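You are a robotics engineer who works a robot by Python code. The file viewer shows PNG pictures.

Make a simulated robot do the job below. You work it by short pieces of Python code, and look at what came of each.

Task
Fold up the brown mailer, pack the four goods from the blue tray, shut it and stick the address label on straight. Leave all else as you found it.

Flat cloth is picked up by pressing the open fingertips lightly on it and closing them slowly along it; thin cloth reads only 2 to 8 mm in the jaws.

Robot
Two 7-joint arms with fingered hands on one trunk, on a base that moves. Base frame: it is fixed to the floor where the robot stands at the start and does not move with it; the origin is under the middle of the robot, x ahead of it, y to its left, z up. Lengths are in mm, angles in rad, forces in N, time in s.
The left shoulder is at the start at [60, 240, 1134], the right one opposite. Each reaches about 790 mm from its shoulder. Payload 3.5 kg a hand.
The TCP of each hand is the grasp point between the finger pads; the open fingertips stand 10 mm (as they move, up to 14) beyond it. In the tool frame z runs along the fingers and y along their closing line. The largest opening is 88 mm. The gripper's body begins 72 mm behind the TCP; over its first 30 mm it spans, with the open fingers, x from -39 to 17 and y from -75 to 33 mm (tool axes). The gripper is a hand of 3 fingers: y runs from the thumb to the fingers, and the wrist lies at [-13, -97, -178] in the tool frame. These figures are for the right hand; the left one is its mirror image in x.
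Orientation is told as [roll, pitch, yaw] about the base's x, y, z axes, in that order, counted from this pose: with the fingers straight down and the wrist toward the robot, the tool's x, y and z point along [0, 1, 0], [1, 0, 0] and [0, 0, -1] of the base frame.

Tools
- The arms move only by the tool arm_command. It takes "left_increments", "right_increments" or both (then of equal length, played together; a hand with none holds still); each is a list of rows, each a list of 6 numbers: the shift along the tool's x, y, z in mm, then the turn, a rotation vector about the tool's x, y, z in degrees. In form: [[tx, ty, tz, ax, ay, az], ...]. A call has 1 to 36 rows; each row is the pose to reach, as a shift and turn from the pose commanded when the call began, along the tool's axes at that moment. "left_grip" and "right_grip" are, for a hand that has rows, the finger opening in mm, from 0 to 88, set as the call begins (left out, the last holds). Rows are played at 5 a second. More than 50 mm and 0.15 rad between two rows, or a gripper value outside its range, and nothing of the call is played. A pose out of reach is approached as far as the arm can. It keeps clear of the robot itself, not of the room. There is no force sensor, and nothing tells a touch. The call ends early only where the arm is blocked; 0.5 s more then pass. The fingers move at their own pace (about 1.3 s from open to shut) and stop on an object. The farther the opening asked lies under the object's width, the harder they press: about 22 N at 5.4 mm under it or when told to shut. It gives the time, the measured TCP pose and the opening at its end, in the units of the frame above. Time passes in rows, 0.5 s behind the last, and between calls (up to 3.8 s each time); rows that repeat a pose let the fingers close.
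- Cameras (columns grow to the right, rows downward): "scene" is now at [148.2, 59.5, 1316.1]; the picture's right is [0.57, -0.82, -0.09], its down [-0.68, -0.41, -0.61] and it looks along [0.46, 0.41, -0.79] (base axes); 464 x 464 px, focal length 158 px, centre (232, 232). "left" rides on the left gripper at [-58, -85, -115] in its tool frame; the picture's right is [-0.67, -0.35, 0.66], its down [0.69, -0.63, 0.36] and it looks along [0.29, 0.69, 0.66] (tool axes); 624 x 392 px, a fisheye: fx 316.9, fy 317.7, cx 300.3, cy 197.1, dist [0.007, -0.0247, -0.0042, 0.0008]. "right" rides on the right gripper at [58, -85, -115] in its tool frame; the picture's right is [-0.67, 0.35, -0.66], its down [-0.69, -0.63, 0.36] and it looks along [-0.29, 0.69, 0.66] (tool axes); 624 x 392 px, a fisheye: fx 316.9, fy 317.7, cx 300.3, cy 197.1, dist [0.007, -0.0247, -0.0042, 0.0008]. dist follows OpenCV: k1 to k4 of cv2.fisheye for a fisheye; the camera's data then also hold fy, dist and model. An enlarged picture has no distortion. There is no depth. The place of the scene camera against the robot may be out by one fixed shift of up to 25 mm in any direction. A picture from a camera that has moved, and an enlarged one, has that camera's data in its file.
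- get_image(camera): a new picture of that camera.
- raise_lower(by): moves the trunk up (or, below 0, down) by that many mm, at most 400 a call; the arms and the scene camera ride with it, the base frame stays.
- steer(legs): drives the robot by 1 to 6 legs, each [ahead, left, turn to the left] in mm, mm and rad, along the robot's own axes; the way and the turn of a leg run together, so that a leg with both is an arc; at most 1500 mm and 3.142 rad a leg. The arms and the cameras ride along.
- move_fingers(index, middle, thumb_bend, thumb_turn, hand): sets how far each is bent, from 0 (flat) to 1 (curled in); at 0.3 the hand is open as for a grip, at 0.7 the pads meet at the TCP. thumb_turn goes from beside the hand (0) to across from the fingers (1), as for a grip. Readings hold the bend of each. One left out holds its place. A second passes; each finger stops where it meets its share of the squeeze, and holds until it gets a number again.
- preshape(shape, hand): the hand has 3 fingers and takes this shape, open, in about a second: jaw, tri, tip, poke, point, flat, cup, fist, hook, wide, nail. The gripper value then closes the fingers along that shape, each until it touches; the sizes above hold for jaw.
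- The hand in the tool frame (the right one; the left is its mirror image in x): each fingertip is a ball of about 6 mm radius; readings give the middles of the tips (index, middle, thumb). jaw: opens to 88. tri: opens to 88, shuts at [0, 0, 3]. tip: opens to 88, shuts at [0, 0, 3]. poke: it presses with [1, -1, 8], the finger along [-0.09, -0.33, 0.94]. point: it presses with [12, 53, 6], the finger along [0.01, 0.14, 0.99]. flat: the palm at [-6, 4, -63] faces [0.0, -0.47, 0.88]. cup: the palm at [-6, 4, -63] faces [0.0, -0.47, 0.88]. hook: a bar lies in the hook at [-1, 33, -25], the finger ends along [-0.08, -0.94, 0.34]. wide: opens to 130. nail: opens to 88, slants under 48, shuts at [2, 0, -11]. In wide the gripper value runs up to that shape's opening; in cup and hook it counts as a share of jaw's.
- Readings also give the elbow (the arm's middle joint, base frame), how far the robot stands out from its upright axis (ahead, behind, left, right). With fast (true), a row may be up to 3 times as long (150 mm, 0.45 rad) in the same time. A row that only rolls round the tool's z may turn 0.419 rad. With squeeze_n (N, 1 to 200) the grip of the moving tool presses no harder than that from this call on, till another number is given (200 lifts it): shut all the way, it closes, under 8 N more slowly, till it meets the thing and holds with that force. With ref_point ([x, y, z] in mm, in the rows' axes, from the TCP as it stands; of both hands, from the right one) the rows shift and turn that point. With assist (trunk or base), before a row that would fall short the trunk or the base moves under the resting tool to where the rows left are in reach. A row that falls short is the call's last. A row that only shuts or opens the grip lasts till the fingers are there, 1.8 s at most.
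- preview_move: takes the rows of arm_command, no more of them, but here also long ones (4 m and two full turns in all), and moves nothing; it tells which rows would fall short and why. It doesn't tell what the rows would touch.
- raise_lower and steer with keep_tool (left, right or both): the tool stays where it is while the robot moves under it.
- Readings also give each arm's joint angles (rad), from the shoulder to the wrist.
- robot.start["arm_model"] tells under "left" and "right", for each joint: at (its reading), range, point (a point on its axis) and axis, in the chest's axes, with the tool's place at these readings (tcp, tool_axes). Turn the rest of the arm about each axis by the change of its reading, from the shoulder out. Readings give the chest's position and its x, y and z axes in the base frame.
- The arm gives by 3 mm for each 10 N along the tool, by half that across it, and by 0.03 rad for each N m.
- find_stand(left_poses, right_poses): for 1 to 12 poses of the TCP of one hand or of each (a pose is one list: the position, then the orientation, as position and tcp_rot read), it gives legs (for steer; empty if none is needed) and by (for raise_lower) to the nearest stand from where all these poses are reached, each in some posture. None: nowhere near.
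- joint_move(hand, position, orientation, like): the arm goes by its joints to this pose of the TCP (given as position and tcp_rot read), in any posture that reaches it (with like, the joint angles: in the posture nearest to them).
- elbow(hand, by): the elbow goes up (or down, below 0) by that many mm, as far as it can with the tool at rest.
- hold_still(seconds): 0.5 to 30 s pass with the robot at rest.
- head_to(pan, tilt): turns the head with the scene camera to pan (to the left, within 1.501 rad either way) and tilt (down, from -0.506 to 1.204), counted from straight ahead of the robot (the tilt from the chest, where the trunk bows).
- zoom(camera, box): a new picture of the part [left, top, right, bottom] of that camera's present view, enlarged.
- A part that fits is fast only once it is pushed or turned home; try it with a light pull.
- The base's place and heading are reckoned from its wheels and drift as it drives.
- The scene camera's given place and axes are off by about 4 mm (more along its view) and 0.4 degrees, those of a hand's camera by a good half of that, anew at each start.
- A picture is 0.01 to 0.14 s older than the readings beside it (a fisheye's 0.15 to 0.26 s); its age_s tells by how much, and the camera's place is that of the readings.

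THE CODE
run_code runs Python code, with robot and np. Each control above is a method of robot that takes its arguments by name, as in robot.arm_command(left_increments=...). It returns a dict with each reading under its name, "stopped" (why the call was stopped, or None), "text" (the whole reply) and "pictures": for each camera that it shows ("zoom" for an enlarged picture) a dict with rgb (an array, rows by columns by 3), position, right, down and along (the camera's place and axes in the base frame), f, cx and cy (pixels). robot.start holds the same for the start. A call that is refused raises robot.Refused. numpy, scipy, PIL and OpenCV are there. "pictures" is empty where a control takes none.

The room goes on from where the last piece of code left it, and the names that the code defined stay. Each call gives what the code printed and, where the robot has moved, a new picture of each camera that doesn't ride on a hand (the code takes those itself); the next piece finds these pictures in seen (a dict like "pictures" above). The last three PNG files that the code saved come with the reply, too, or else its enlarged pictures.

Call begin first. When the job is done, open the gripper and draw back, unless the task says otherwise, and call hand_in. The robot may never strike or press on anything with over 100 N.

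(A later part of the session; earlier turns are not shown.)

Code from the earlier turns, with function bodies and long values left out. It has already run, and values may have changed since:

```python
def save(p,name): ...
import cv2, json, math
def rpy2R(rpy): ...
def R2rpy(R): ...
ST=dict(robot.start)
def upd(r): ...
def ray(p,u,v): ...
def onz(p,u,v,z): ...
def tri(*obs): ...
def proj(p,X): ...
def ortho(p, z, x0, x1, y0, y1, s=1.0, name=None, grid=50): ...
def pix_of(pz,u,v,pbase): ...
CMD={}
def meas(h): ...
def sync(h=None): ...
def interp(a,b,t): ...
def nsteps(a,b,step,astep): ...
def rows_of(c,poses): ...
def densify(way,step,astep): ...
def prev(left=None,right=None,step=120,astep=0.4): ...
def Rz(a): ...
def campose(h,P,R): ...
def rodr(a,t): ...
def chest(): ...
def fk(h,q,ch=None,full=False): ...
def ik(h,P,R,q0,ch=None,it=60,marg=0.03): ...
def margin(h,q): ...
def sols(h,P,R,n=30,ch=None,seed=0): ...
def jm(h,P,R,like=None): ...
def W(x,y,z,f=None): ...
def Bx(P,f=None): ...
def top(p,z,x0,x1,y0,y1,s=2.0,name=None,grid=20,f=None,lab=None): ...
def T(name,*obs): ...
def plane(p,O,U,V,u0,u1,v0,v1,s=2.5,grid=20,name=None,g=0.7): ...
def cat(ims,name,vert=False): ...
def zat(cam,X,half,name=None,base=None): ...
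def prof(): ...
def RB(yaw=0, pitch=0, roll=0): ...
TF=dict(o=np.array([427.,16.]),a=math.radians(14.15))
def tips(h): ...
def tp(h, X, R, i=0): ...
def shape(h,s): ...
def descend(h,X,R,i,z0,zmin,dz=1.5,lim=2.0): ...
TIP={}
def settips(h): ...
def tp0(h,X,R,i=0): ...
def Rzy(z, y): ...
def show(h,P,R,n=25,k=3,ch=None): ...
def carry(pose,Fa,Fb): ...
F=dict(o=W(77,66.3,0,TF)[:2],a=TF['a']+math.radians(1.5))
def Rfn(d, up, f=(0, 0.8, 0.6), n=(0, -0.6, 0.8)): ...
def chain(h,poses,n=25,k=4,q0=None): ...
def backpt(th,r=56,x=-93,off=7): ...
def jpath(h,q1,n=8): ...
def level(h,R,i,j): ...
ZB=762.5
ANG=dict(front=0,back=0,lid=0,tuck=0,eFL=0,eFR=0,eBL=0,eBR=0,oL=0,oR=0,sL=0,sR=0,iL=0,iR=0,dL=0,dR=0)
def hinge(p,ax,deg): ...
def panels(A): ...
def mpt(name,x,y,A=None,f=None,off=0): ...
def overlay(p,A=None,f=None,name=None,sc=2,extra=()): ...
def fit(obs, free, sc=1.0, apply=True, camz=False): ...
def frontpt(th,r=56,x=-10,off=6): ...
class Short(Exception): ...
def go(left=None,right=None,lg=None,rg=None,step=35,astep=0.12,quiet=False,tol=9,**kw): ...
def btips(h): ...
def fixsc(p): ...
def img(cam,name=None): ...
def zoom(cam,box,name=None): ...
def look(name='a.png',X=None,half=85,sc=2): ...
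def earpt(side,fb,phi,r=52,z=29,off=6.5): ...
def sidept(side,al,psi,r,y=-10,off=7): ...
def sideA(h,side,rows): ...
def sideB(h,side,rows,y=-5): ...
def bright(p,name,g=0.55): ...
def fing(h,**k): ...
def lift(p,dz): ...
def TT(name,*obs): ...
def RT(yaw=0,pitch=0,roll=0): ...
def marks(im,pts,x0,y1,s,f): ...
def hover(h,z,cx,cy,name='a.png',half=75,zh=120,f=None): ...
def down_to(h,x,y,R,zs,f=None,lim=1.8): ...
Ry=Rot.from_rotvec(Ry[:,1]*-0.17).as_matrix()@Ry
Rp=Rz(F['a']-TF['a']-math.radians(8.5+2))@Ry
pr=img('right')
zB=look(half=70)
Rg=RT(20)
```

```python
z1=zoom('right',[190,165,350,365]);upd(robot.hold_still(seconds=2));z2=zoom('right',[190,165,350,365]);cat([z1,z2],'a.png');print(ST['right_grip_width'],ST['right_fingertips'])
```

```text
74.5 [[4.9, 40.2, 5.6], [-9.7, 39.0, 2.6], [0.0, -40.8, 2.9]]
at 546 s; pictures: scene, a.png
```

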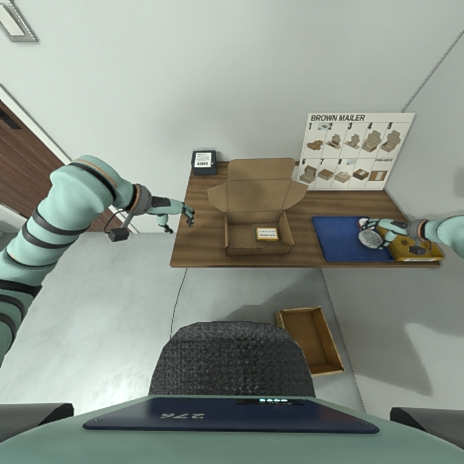

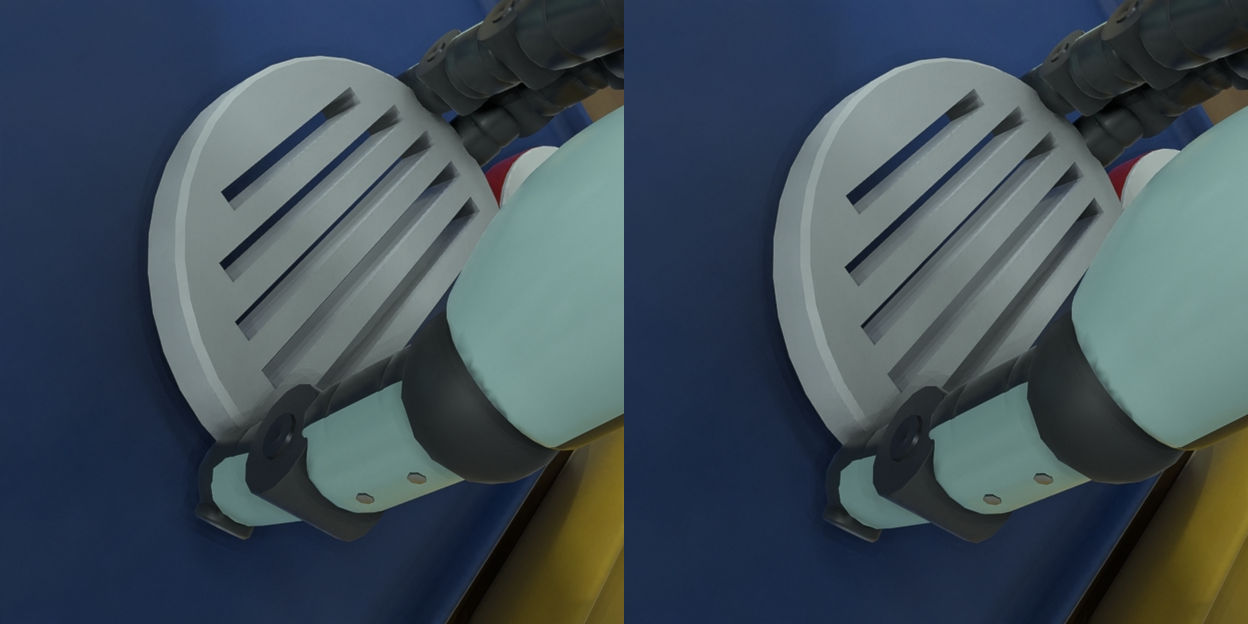

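```python
R=RB(10)
go(right=[(W(600,95,815,TF),Rg),(W(520,100,870,TF),Rg),(W(60,0,872),R),(W(-44,0,872),R)],step=18)
print(ST['right_grip_width'])
go(right=[(W(-44,2,790),R)],step=14)
go(right=(W(-44,2,773),R),step=4)
go(right=[CMD['right']]*3,rg=88)
go(right=[(W(-44,0,840),R),(W(-44,-8,880),R)],step=20)
zat('scene',W(0,0,790),50,'b.png')
go(right=[(W(200,-10,885),RT(20))],step=35)
shape('right','tip')
Rt_=RT(-15)
go(right=[(W(760,150,860,TF),Rt_)],rg=30,step=30);print(ST['right_fingertips'])
hover('right',775,765,170,half=60,zh=80);img('right','c.png');
```

```text
right box [-46.2   1.5 873.7] err [-2.2  1.5  1.7] 0.003 grip 74.9 qmarg 0.48 t 553.1
74.9
right box [-43.6   2.7 790.7] err [0.4 0.7 0.7] 0.004 grip 74.9 qmarg 0.61 t 554.8
right box [-43.8   2.2 774.5] err [0.2 0.2 1.5] 0.003 grip 74.9 qmarg 0.65 t 556.2
right box [-44.3   2.1 774. ] err [-0.3  0.1  1. ] 0.003 grip 88.4 qmarg 0.65 t 557.9
right box [-44.6  -8.4 882. ] err [-0.6 -0.4  2. ] 0.003 grip 88.5 qmarg 0.44 t 559.7
right box [201.6  -8.6 887.6] err [1.6 1.4 2.6] 0.005 grip 88.5 qmarg 0.43 t 561.6
right box [442.6  25.2 860.1] err [0.  0.8 0.1] 0.005 grip 32.1 qmarg 0.98 t 566.1
[[0.4, 20.4, 3.1], [-6.7, -3.3, -39.9], [0.5, -21.5, 2.0]]
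at 567 s; pictures: scene, b.png, a.png, c.png
```

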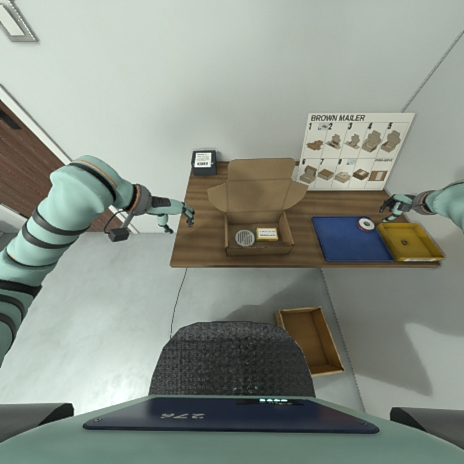

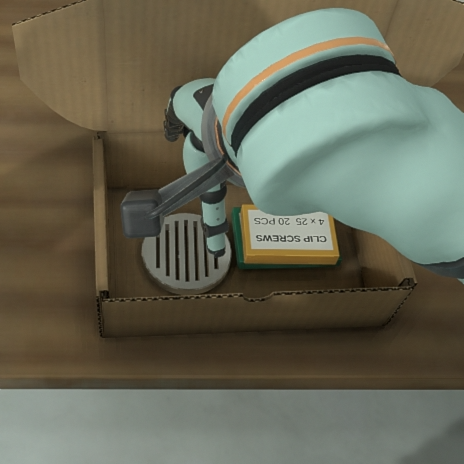

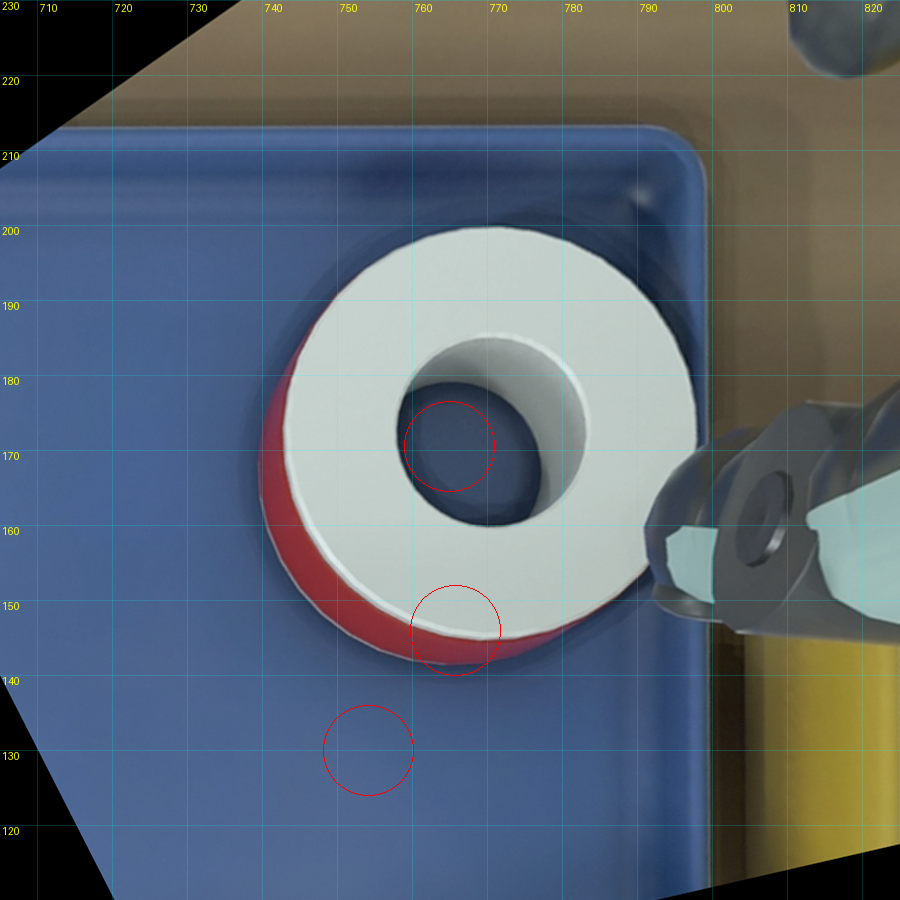

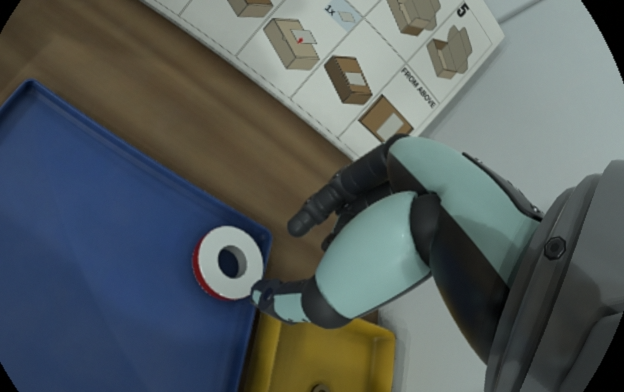

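```python
settips('right')
P,_=tp0('right',W(770,172,792,TF),Rt_,0)
go(right=(P,Rt_),step=15);print([Bx(t,TF).round(1) for t in tips('right')])
hover('right',776,765,160,half=45,zh=70);
```

```text
right box [446.8  26.3 795.7] err [-0.9 -0.2  0.6] 0.004 grip 32.1 qmarg 1.11 t 568.1
[array([769.1, 171.8, 792.5]), array([769.9, 147.2, 835.6]), array([758.2, 131.3, 793.8])]
at 569 s; pictures: scene, a.png
```

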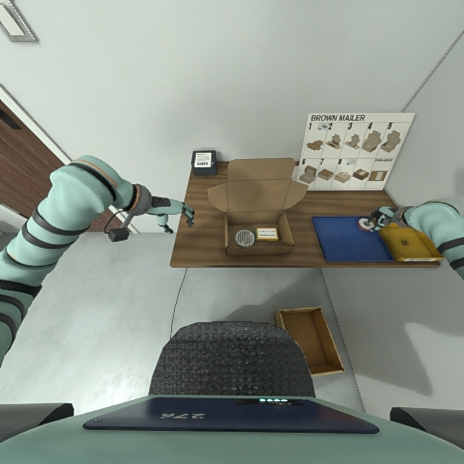

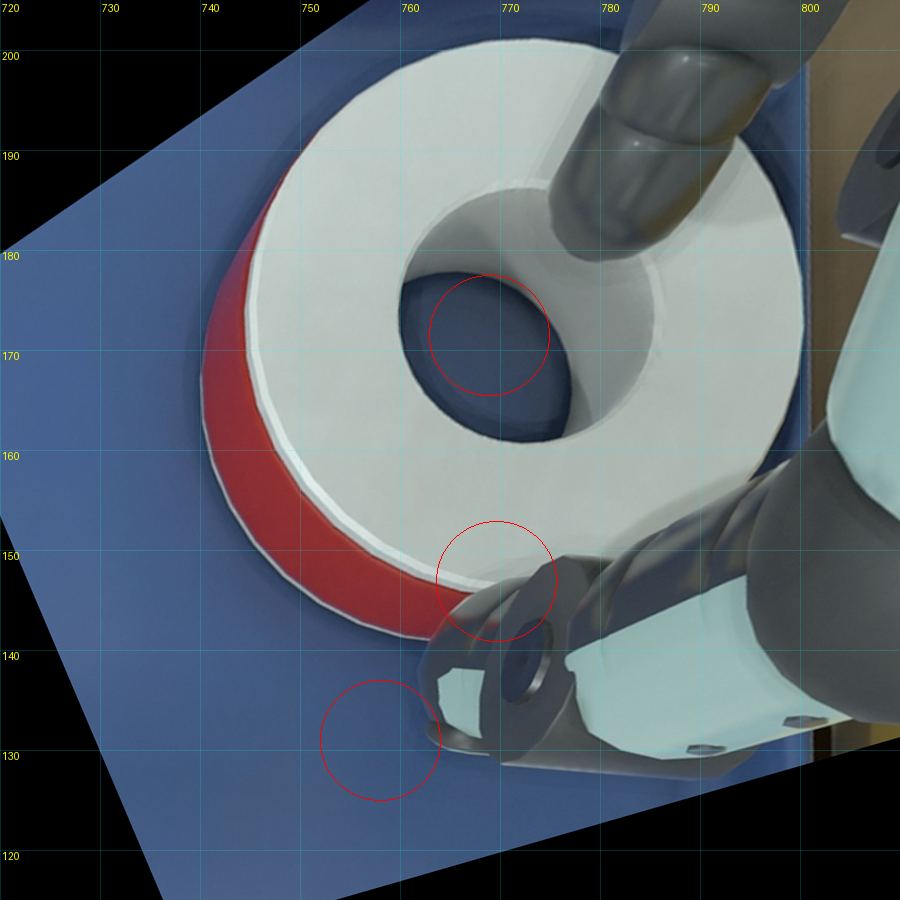

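```python
for z in (784,778,772):
    P,_=tp0('right',W(769.3,170.5,z,TF),Rt_,0);go(right=(P,Rt_),step=6,quiet=True);print(z,Bx(tips('right')[0],TF))
go(right=[CMD['right']]*6,rg=0,squeeze_n=8);print(ST['right_fingertips'])
go(right=(CMD['right'][0]+W(-6,-6,35,TF)-W(0,0,0,TF),None),step=6)
img('right','a.png');zat('scene',W(750,150,800,TF),40,'b.png');
```

```text
784 [768.972 170.892 785.418]
778 [767.724 171.01  778.379]
772 [768.892 171.325 771.018]
right box [446.7  25.8 774.6] err [-0.3  0.8 -0.5] 0.005 grip 11.6 qmarg 1.14 t 572.9
[[-0.1, 9.4, 3.8], [-7.1, -2.9, -47.6], [0.1, -9.7, 2.1]]
right box [440.5  19.8 811. ] err [-0.2  0.6  0.9] 0.003 grip 11.5 qmarg 1.03 t 574.8
at 575 s; pictures: scene, a.png, b.png
```

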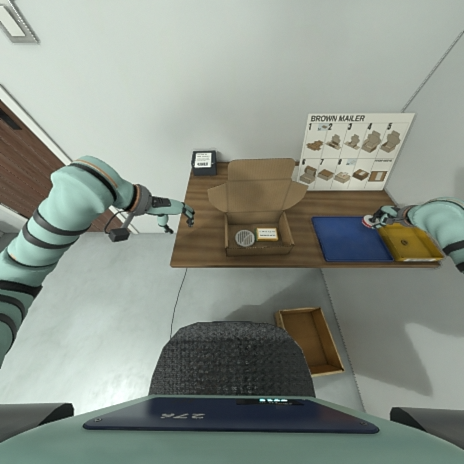

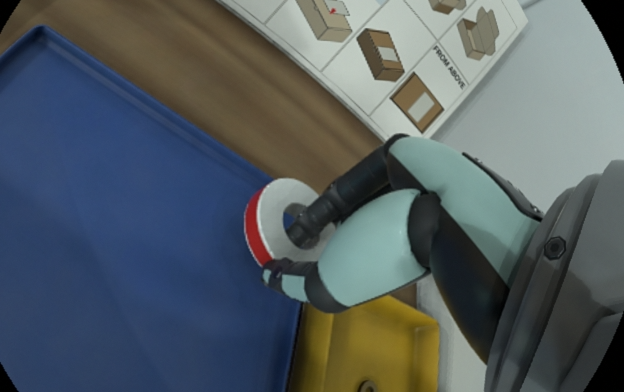

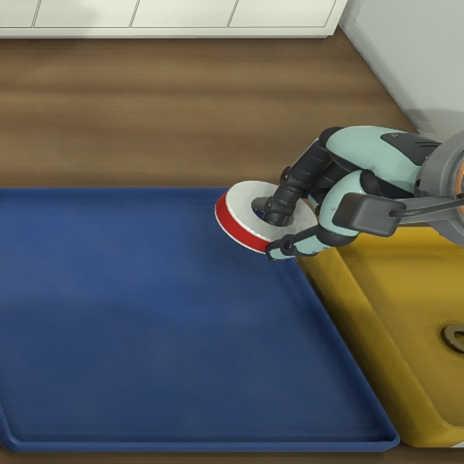

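```python
zB=zat('scene',W(0,0,790),50);top(zB,772,-120,120,-80,80,3.5,'c.png',20)
R=RB(10)
go(right=[(W(620,95,830,TF),RT(0)),(W(520,85,875,TF),RT(10)),(W(60,-18,876),R),(W(-41,-17,876),R)],step=22)
go(right=[(W(-41,-17,800),R)],step=14)
img('right','a.png');zat('scene',W(0,0,790),50,'b.png');
```

```text
right box [-41.8 -16.1 877.5] err [-0.8  0.9  1.5] 0.007 grip 11.5 qmarg 0.41 t 580.7
right box [-41.6 -16.2 800.7] err [-0.6  0.8  0.7] 0.005 grip 11.2 qmarg 0.53 t 582.3
at 582 s; pictures: scene, c.png, a.png, b.png
```

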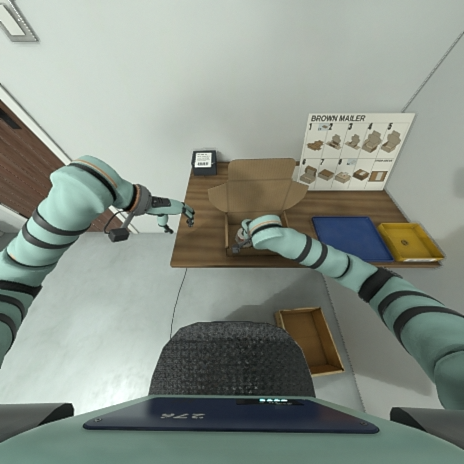

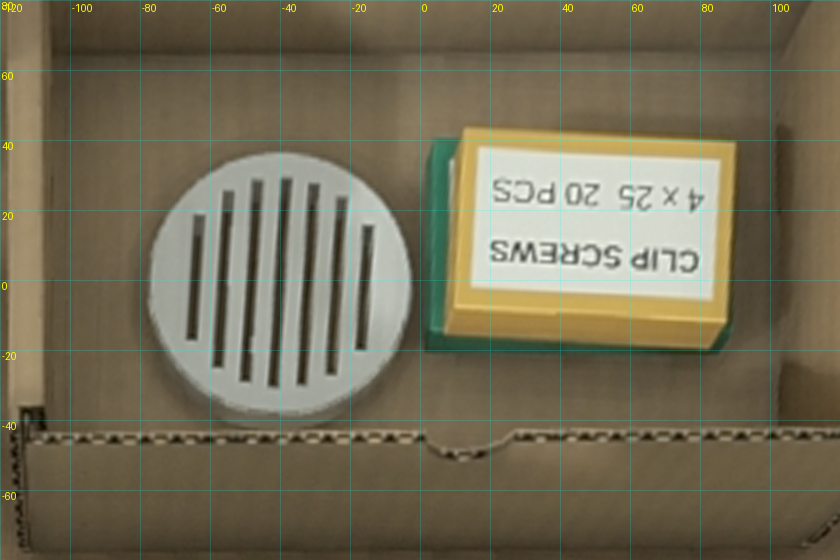

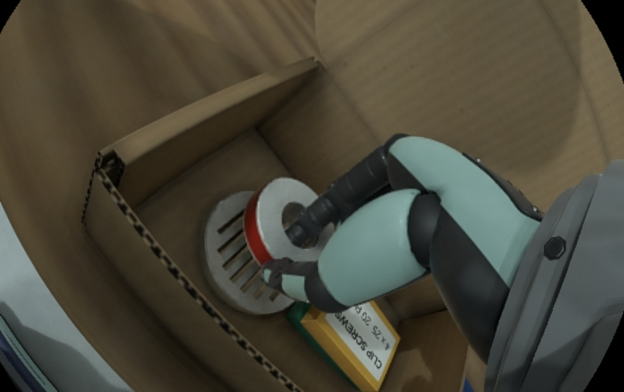

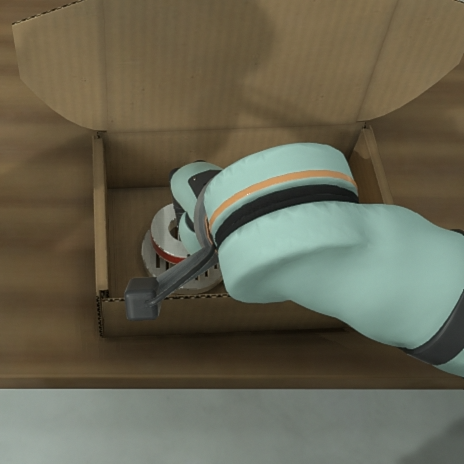

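```python
for z in (790,786,784):
    go(right=(W(-38,-19,z),R),step=6,quiet=True);print(z,meas('right')[0][2])
    if meas('right')[0][2]-z>3:break
go(right=[CMD['right']]*3,rg=27)
go(right=[(W(-38,-19,815),R)],step=6)
go(right=[(W(-38,-19,885),R),(W(170,-40,900),RB(40))],step=25)
zB=look(half=70);img('right','b.png');
```

```text
790 791.5
786 786.8
784 785.0
right box [-38.5 -18.6 784.9] err [-0.5  0.4  0.9] 0.005 grip 27.0 qmarg 0.55 t 586.3
right box [-38.9 -18.5 816.6] err [-0.9  0.5  1.6] 0.005 grip 27.0 qmarg 0.49 t 587.8
right box [169.7 -39.2 900.4] err [-0.3  0.8  0.4] 0.006 grip 27.0 qmarg 0.38 t 591.2
at 591 s; pictures: scene, a.png, b.png
```

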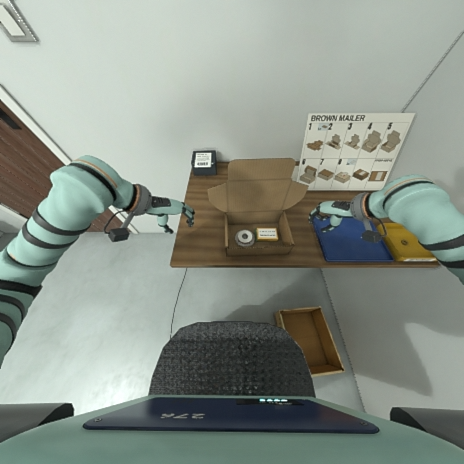

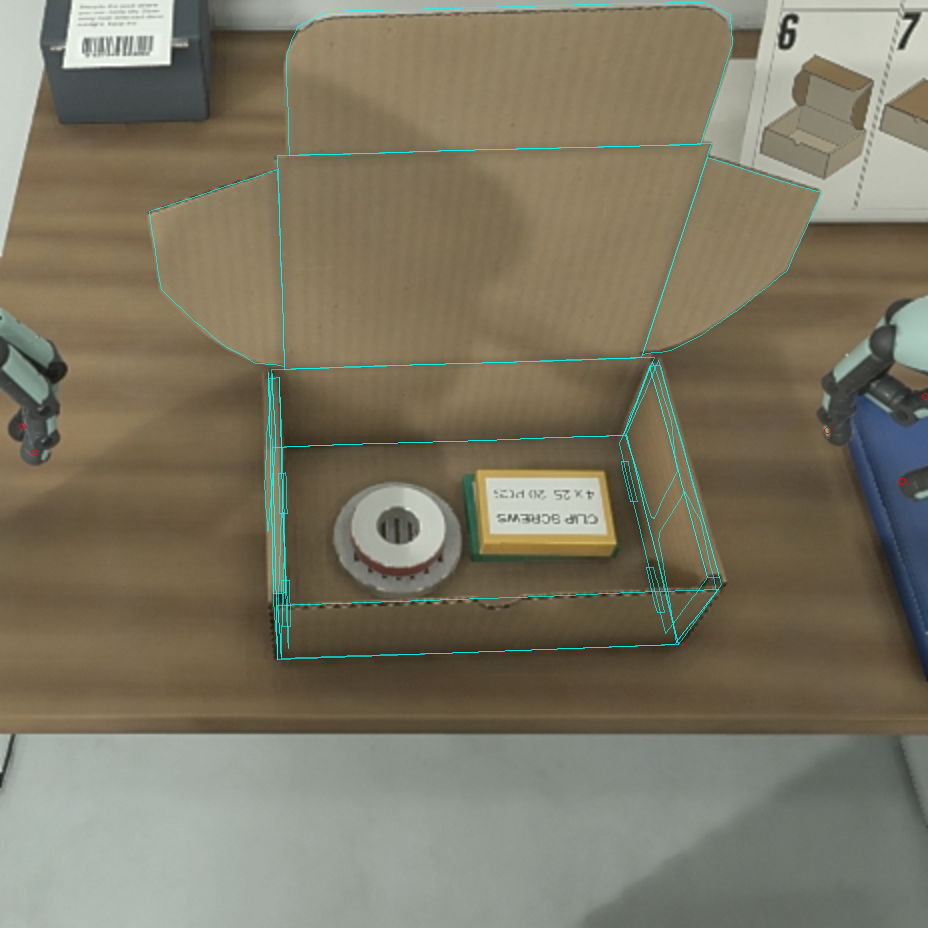

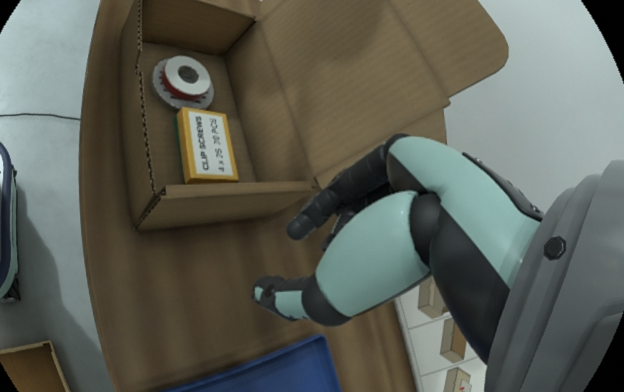

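```python
shape('left','point');shape('right','point');settips('left');settips('right')
def lidpt(name,x,y,off,**k):
    A=dict(ANG);A.update(k);return mpt(name,x,y,A,off=off)
RsL=RB(-50,55)
sup=lidpt('lid',-76,145.5+107,7,lid=11);print(Bx(sup)-[0,0,ZB])
wl=[tp0('left',W(-190,-50,ZB+185),RsL),tp0('left',sup,RsL)]
RpT=RB(95,0)
seq=[(-4,0,52),(4,3,52),(11,8,52),(11,20,52),(11,35,51),(11,50,50),(11,65,49),(11,80,47),(11,90,46),(11,100,45)]
arcT=[tp0('right',lidpt('tuck',-50,285.5+r,-7,lid=l,tuck=t),RpT) for l,t,r in seq]
for P,R in arcT: print((Bx(P+R@TIP['right'][0])-[0,0,ZB]).round())
wr=[tp0('right',W(170,0,ZB+300),RB(70,0)),tp0('right',W(30,60,ZB+315),RpT),tp0('right',W(-50,122,ZB+310),RpT),tp0('right',W(-50,122,ZB+262),RpT)]
prev(left=wl,step=50,astep=0.15);prev(right=wr+arcT[::3],step=60,astep=0.2)
chain('right',densify({'right':wr+arcT},40,0.12)['right'],q0=ST['right_joint angles']);print(Bx(np.array(ST['chest position'])))
```

```text
[-76.     52.945 177.721]
[-50. 104. 263.]
[-50.  75. 265.]
[-50.  47. 263.]
[-50.  36. 260.]
[-50.  25. 253.]
[-50.  16. 243.]
[-50.  10. 232.]
[-50.   8. 220.]
[-50.   8. 212.]
[-50.  10. 204.]
every row is in reach
left fingertips at the last pose, as now bent (base frame): [[621.0, 227.0, 940.0], [564.0, 177.0, 919.0], [605.0, 198.0, 930.0]]
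every row is in reach
right fingertips at the last pose, as now bent (base frame): [[658.0, 196.0, 967.0], [706.0, 235.0, 1015.0], [685.0, 202.0, 990.0]]
   0.29 [ 0.492  1.164 -0.16   2.057  1.843 -1.495  0.275] [ 1.139  0.687 -0.557  1.557  2.214 -1.892 -0.169] [ 401. -327. 1026.]
[-109.863 -456.631 1135.9  ]
at 596 s; pictures: scene
```

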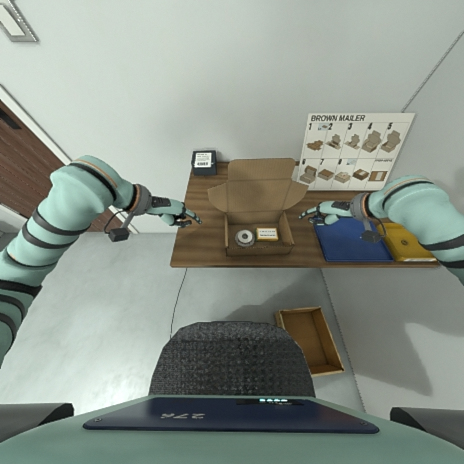

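```python
go(left=wl,step=25);go(right=wr,step=25)
go(right=arcT[:6],step=7);print(btips('left'),btips('right'))
ANG.update(lid=11,tuck=50);zB=look(X=W(0,20,900),half=85);pl=img('left');overlay(pl,name='b.png',sc=1.5)
```

```text
left box [-109.4   41.4  895.6] err [-1.6 -1.  -0.4] 0.009 grip 0.1 qmarg 0.61 t 599.8
right box [   1.7  139.8 1023.8] err [-0.5  1.7  0. ] 0.006 grip 0.3 qmarg 0.58 t 604.9
right box [   1.9   32.3 1007.8] err [-0.3  0.1  2.5] 0.009 grip 0.3 qmarg 0.56 t 609.1
[[ -78.9   52.5  173.7]
 [-146.1   20.2  156.1]
 [-101.2   28.5  166.5]] [[-50.7  15.  247.1]
 [  6.6  41.6 293.5]
 [-22.1  14.9 268.5]]
at 609 s; pictures: scene, a.png, b.png
```

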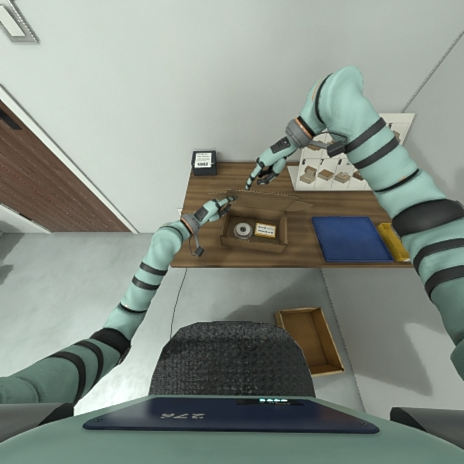

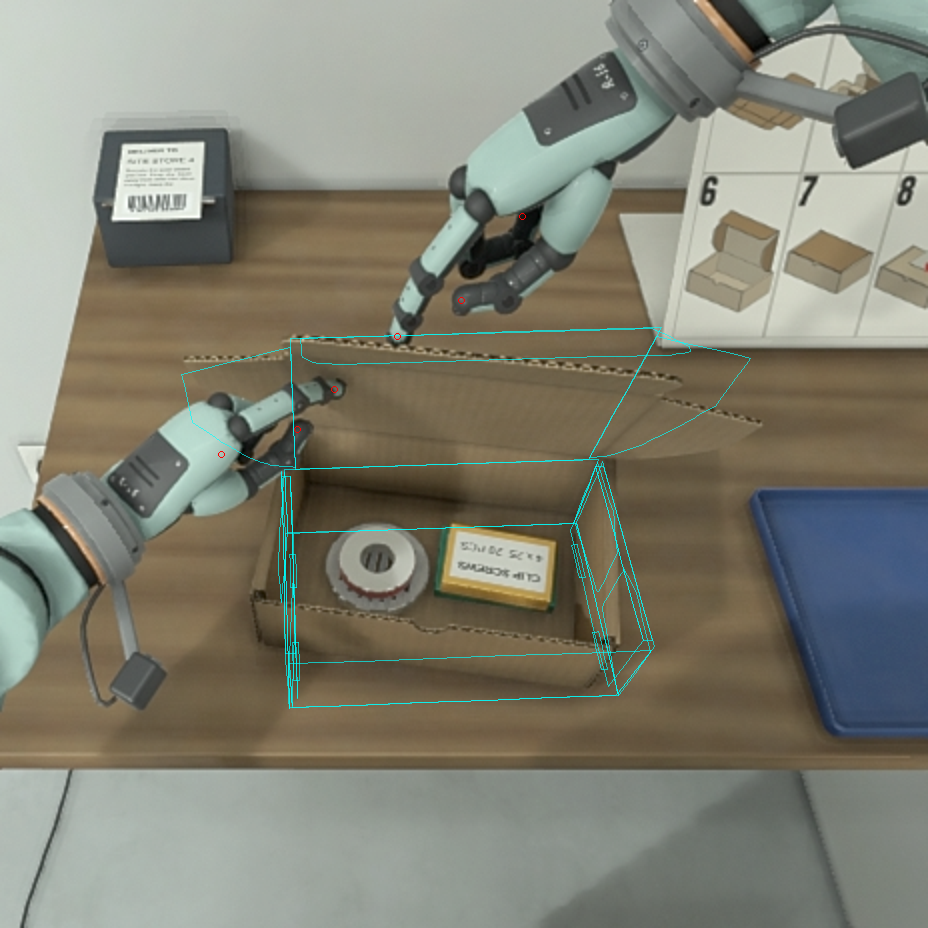

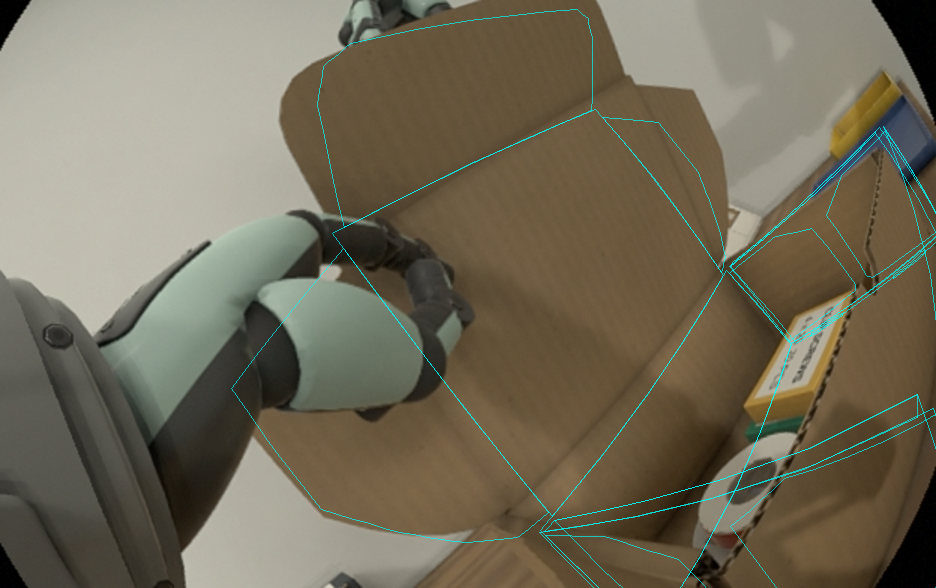

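```python
Fold=dict(F)
obs=[(zB,'base',-113,-72.5,259,641),(zB,'base',113,-72.5,587,689),(zB,'front',0,-145,432,624),(zB,'front',-111,-145,254,601),(zB,'base',-107,72.5,306,482),(zB,'dL',-167.5,256,184,358),(zB,'dR',167.5,256,762,423),(zB,'back',111,145.5,612,461)]
pls=dict(pl)
obs2=[(pl,'lid',103.5,285.5,627/1.5*2,73/1.5*2),(pl,'dR',167.5,256,694/1.5*2,91/1.5*2),(pl,'dL',-167.5,207,320/1.5*2,516/1.5*2),(pl,'tuck',-98,335,280/1.5*2,120/1.5*2),(pl,'tuck',-80,354,305/1.5*2,63/1.5*2),(pl,'back',103.5,145.5,724/1.5*2,262/1.5*2)]
fit(obs+obs2,['x','y','a','lid','tuck'],2)
overlay(zB,name='a.png',extra=list(tips('left'))+list(tips('right')));overlay(pl,name='b.png',sc=1.5);print(btips('left'),btips('right'))
```

```text
{'lid': np.float64(27.2), 'tuck': np.float64(14.6)} F in TF [308.5 126.4] -8.47 rms 4.05 
[[ -74.6   21.1  173.7]
 [-134.6  -23.1  156.1]
 [ -92.    -6.6  166.5]] [[-39.9 -10.6 247.1]
 [ 11.5  26.1 293.5]
 [-11.8  -5.4 268.5]]
at 609 s; pictures: a.png, b.png
```

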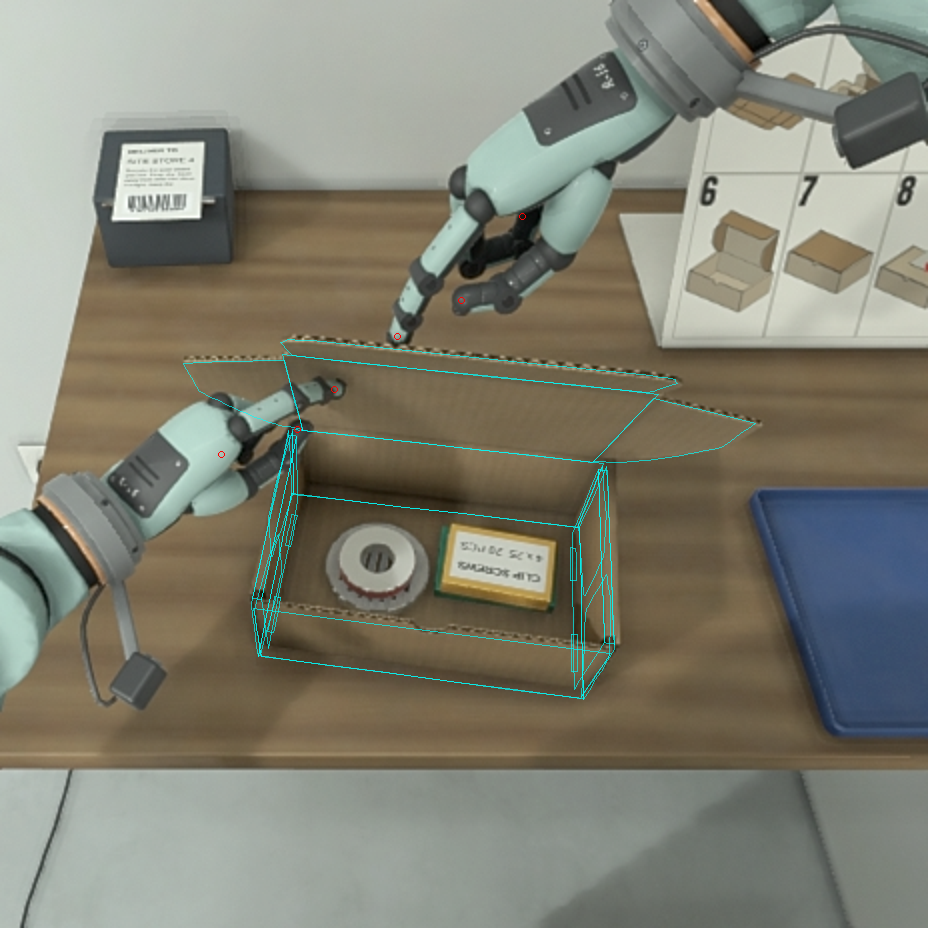

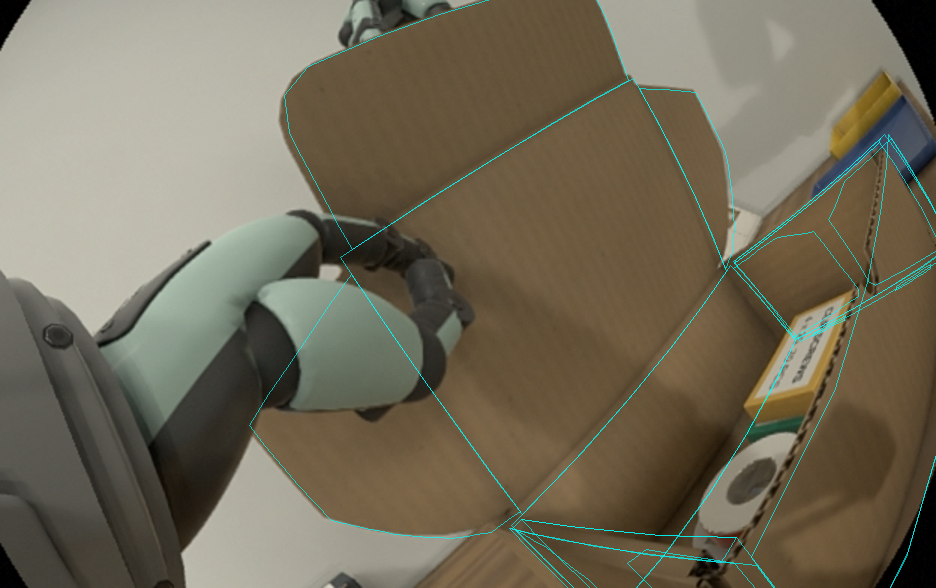

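```python
P,R=CMD['right']
go(right=[(P+Rz(F['a'])@np.array([0,25,14.]),R),(P+Rz(F['a'])@np.array([0,70,25.]),R),(P+Rz(F['a'])@np.array([0,100,60.]),R)],step=6)
go(left=wl[0],right=tp0('right',W(170,20,ZB+330),RB(70,0)),step=20)
shape('left','jaw');shape('right','jaw')
ANG.update(lid=8,tuck=2);zB=look(X=W(0,20,870),half=85)
```

```text
right box [   8.4  116.4 1065.2] err [-0.5  0.4 -0.1] 0.002 grip 80.5 qmarg 0.47 t 613.7
left box [-193.8 -119.4  904. ] err [ 0.3 -3.   0.8] 0.003 grip 0.0 qmarg 0.28 t 616.8
right box [ 225.    11.2 1094. ] err [ 0.9 -1.4  2.2] 0.006 grip 80.5 qmarg 0.4 t 616.8
at 621 s; pictures: scene, a.png
```

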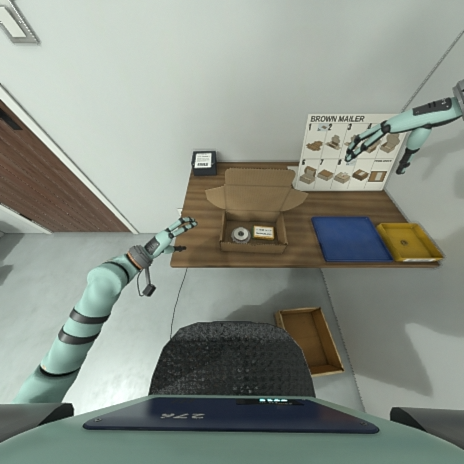

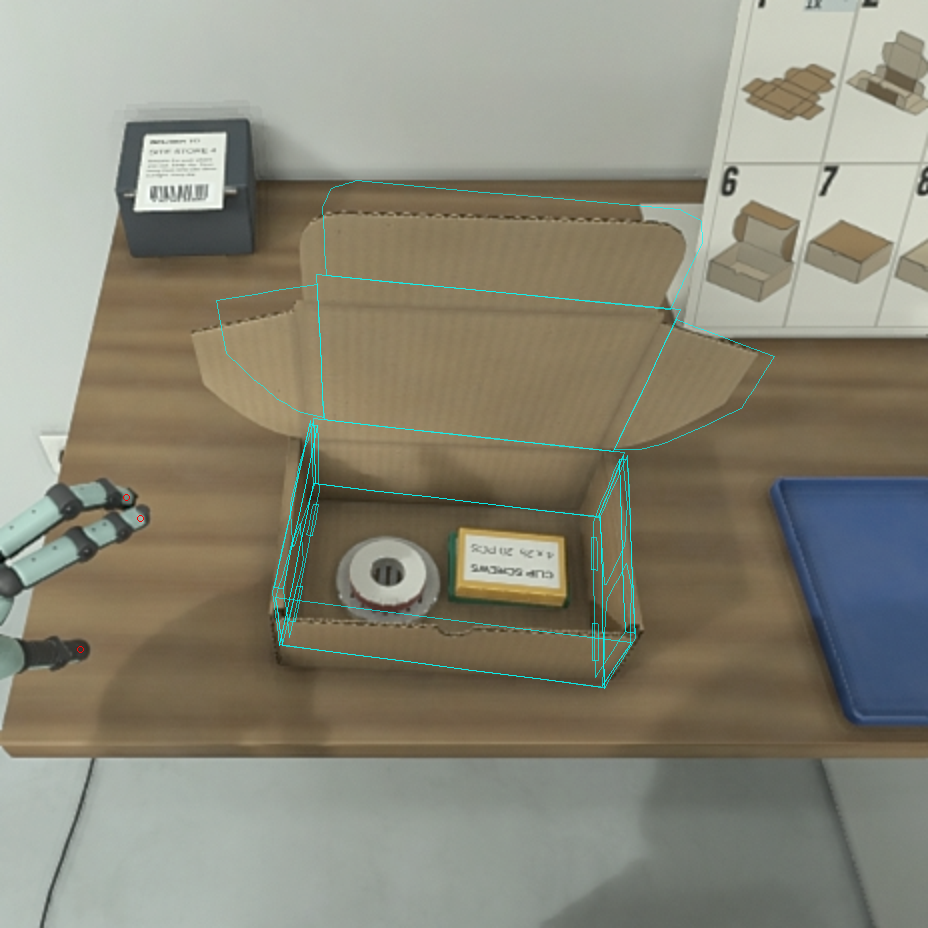

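```python
obs=[(zB,'base',-113,-72.5,279,663),(zB,'base',113,-72.5,608,684),(zB,'front',0,-145,455,627),(zB,'front',-111,-145,274,617),(zB,'base',-107,72.5,308,499),(zB,'base',107,72.5,584,515),(zB,'dL',-167.5,256,192,333),(zB,'dR',167.5,256,758,353),(zB,'back',103.5,145.5,605,449),(zB,'lid',-103.5,285.5,296,302),(zB,'lid',103.5,285.5,668,313),(zB,'tuck',-80,354,330,213),(zB,'tuck',80,354,657,222)]
fit(obs,['x','y','a','lid','tuck'],2)
top(zB,772,-120,120,-80,80,3.5,'c.png',20)
go(left=(W(-150,-55,ZB+130),RB(-80,10)),lg=78);upd(robot.hold_still(seconds=0.5));settips('left')
RhL=level('left',RB(-90,0),1,2);print([(RhL@t).round(1) for t in TIP['left']])
go(left=[tp0('left',W(-43,-48,ZB+105),RhL,(1,2))],step=25)
zB=look(X=W(0,20,870),half=85);pl=img('left');overlay(pl,name='b.png',sc=1.5);print(btips('left'))
```

```text
{'lid': np.float64(11.1), 'tuck': np.float64(1.6)} F in TF [303.8 120.8] -3.66 rms 1.42 
left box [-150.3  -55.7  891.6] err [-0.3 -0.7 -0.9] 0.005 grip 79.7 qmarg 0.57 t 624.9
[array([41.9,  3.1, -4.6]), array([43.2, 17.2, -2.6]), array([-44.8,  -8.1,  -2.6])]
left box [-43.2 -53.6 870.4] err [-0.2 -1.   0.3] 0.005 grip 79.6 qmarg 0.79 t 626.8
[[ -1.5 -58.3 103.2]
 [  2.5 -44.7 105.1]
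 [-88.8 -53.3 105.5]]
at 627 s; pictures: scene, c.png, a.png, b.png
```

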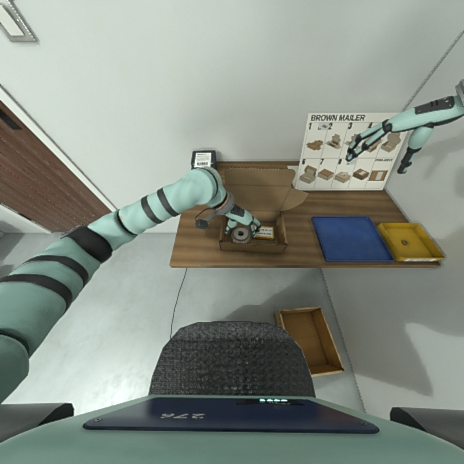

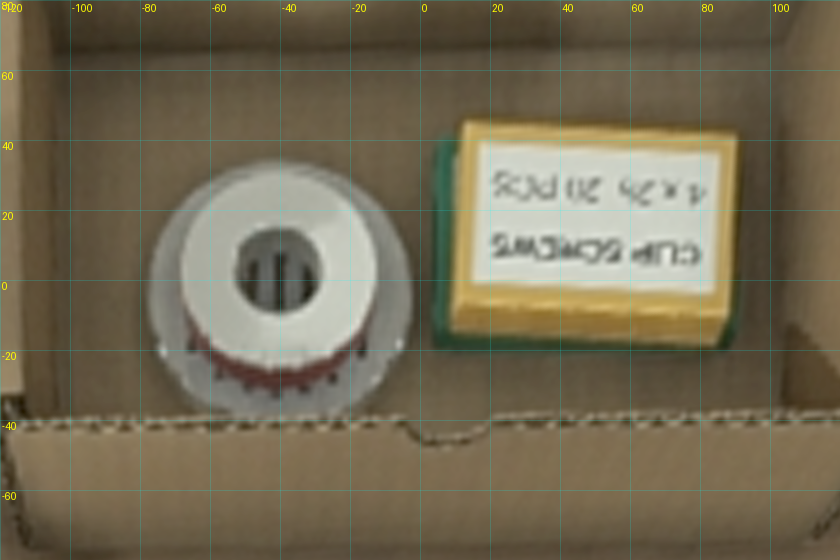

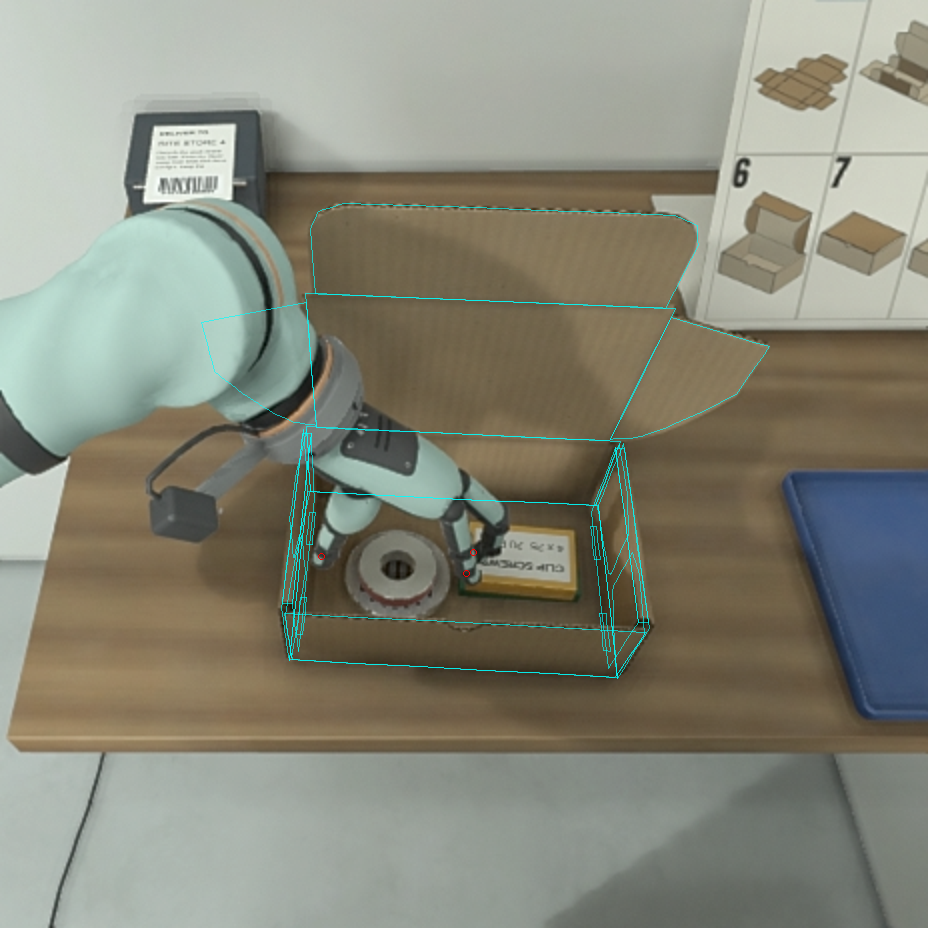

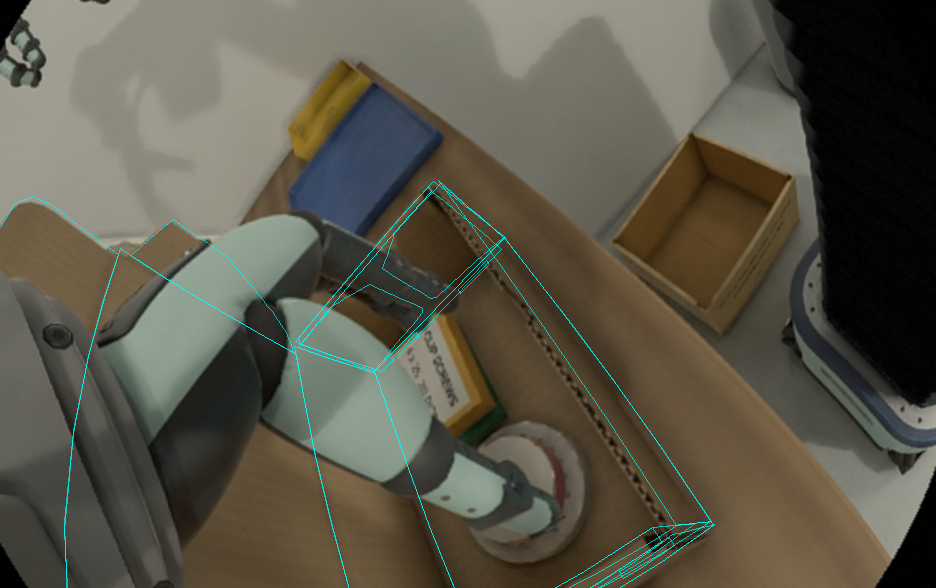

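```python
RhL=level('left',RB(-90,0),0,2)
go(left=[tp0('left',W(-44,-53,778),RhL,(0,2))],step=15)
go(left=[tp0('left',W(-44,-53,763),RhL,(0,2))],step=5);print(btips('left'))
def tuckpose(l,t,x=55,r=56,pitch=None,yaw=10):
    return (lidpt('tuck',x,285.5+r,0,lid=l,tuck=t),RB(yaw,pitch))
seqT=[(11,1.6,30),(4,8,30),(-2,18,32),(-4,30,38),(-4,45,46),(-3,60,54),(-2,75,62),(0,88,68),(1,100,74)]
wT=[tuckpose(l,t,pitch=p) for l,t,p in seqT]
for P,R in wT: print((Bx(P)-[0,0,ZB]).round(),'wrist',(Bx(P+R@np.array([-13,-97,-178.]))-[0,0,ZB]).round(),'cam',(Bx(P+R@np.array([58,-85,-115.]))-[0,0,ZB]).round())
P,R=meas('left');print('left wrist',(Bx(P+R@np.array([13,-97,-178.]))-[0,0,ZB]).round(),'cam',(Bx(P+R@np.array([-58,-85,-115.]))-[0,0,ZB]).round())
preT=[(wT[0][0]+[0,0,55]+Rz(F['a'])@np.array([60,-15,0]),wT[0][1]),(wT[0][0]+Rz(F['a'])@np.array([0,-8,35]),wT[0][1])]
prev(right=preT+wT[::2],step=60,astep=0.2)
chain('right',densify({'right':preT+wT},40,0.12)['right'],q0=ST['right_joint angles']);
```

```text
left box [-41.3 -51.4 781.9] err [ 0.9 -0.7  0.3] 0.004 grip 79.6 qmarg 0.85 t 628.6
left box [-40.9 -54.1 770.7] err [ 1.2 -3.4  4.1] 0.004 grip 79.5 qmarg 0.83 t 629.6
[[  0.9 -59.9   5. ]
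 [  4.8 -45.3   6.5]
 [-87.8 -52.6   4.9]]
[ 55.  45. 267.] wrist [  98. -123.  372.] cam [ 21. -94. 324.]
[ 55.  63. 268.] wrist [  98. -105.  374.] cam [ 21. -76. 325.]
[ 55.  74. 267.] wrist [ 98. -98. 367.] cam [ 21. -67. 319.]
[ 55.  69. 263.] wrist [ 100. -112.  344.] cam [ 22. -77. 302.]
[ 55.  57. 256.] wrist [ 102. -134.  310.] cam [ 22. -93. 275.]
[ 55.  44. 245.] wrist [ 103. -152.  271.] cam [  23. -107.  244.]
[ 55.  34. 231.] wrist [ 103. -163.  229.] cam [  22. -115.  210.]
[ 55.  26. 217.] wrist [ 103. -170.  194.] cam [  22. -120.  181.]
[ 55.  24. 205.] wrist [ 102. -169.  160.] cam [  21. -118.  155.]
left wrist [-144.  -40.  183.] cam [-130. -111.  121.]
every row is in reach
right fingertips at the last pose, as now bent (base frame): [[731.0, 254.0, 1015.0], [744.0, 260.0, 1016.0], [746.0, 229.0, 920.0]]
   0.15 [ 0.922  1.357 -0.226  1.82   2.33  -1.692  0.192] [ 0.588  0.824 -1.001  2.126 -0.806 -1.352  2.113] [ 450. -254. 1125.]
at 630 s; pictures: scene
```

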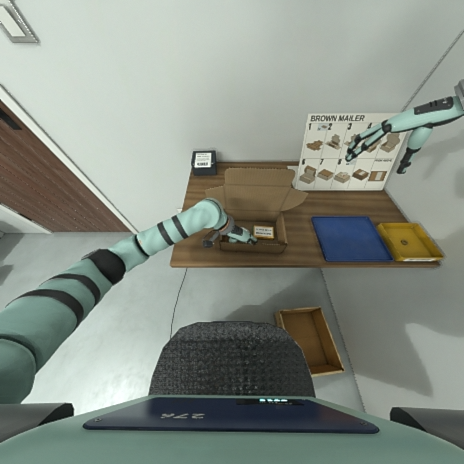

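```python
seqT=[(11,1.6,18),(17,5,32),(22,10,45),(20,22,55),(14,38,62),(8,55,68),(4,72,74),(2,88,79),(1,100,83)]
wT=[tuckpose(l,t,pitch=p,x=58,r=57) for l,t,p in seqT]
for P,R in wT: print((Bx(P)-[0,0,ZB]).round(),'wrist',(Bx(P+R@np.array([-13,-97,-178.]))-[0,0,ZB]).round(),'cam',(Bx(P+R@np.array([58,-85,-115.]))-[0,0,ZB]).round())
preT=[(wT[0][0]+Rz(F['a'])@np.array([60,-15,60]),wT[0][1]),(wT[0][0]+Rz(F['a'])@np.array([0,-7,36]),wT[0][1])]
prev(right=preT+wT,step=60,astep=0.2)
go(right=preT,rg=36,step=25)
zB=look(X=W(0,20,900),half=85);pr=img('right');overlay(pr,name='b.png',sc=1.5,extra=[wT[0][0]])
```

```text
[ 58.  45. 268.] wrist [ 96. -98. 407.] cam [ 21. -80. 351.]
[ 58.  22. 262.] wrist [ 101. -150.  362.] cam [  24. -119.  315.]
[ 58.   1. 255.] wrist [ 105. -188.  312.] cam [  25. -148.  276.]
[ 58.  -3. 250.] wrist [ 106. -199.  273.] cam [  26. -154.  247.]
[ 58.   4. 247.] wrist [ 106. -193.  245.] cam [  25. -145.  226.]
[ 58.  13. 240.] wrist [ 106. -183.  217.] cam [  25. -134.  205.]
[ 58.  17. 229.] wrist [ 105. -175.  185.] cam [  24. -125.  179.]
[ 58.  20. 215.] wrist [ 104. -168.  154.] cam [  23. -117.  154.]
[ 58.  23. 204.] wrist [ 104. -160.  130.] cam [  23. -110.  134.]
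every row is in reach
right fingertips at the last pose, as now bent (base frame): [[737.0, 247.0, 1017.0], [750.0, 252.0, 1017.0], [746.0, 236.0, 918.0]]
right box [  57.6   38.  1067.6] err [-0.4 -0.   1.6] 0.005 grip 35.3 qmarg 0.31 t 633.2
at 633 s; pictures: scene, a.png, b.png
```

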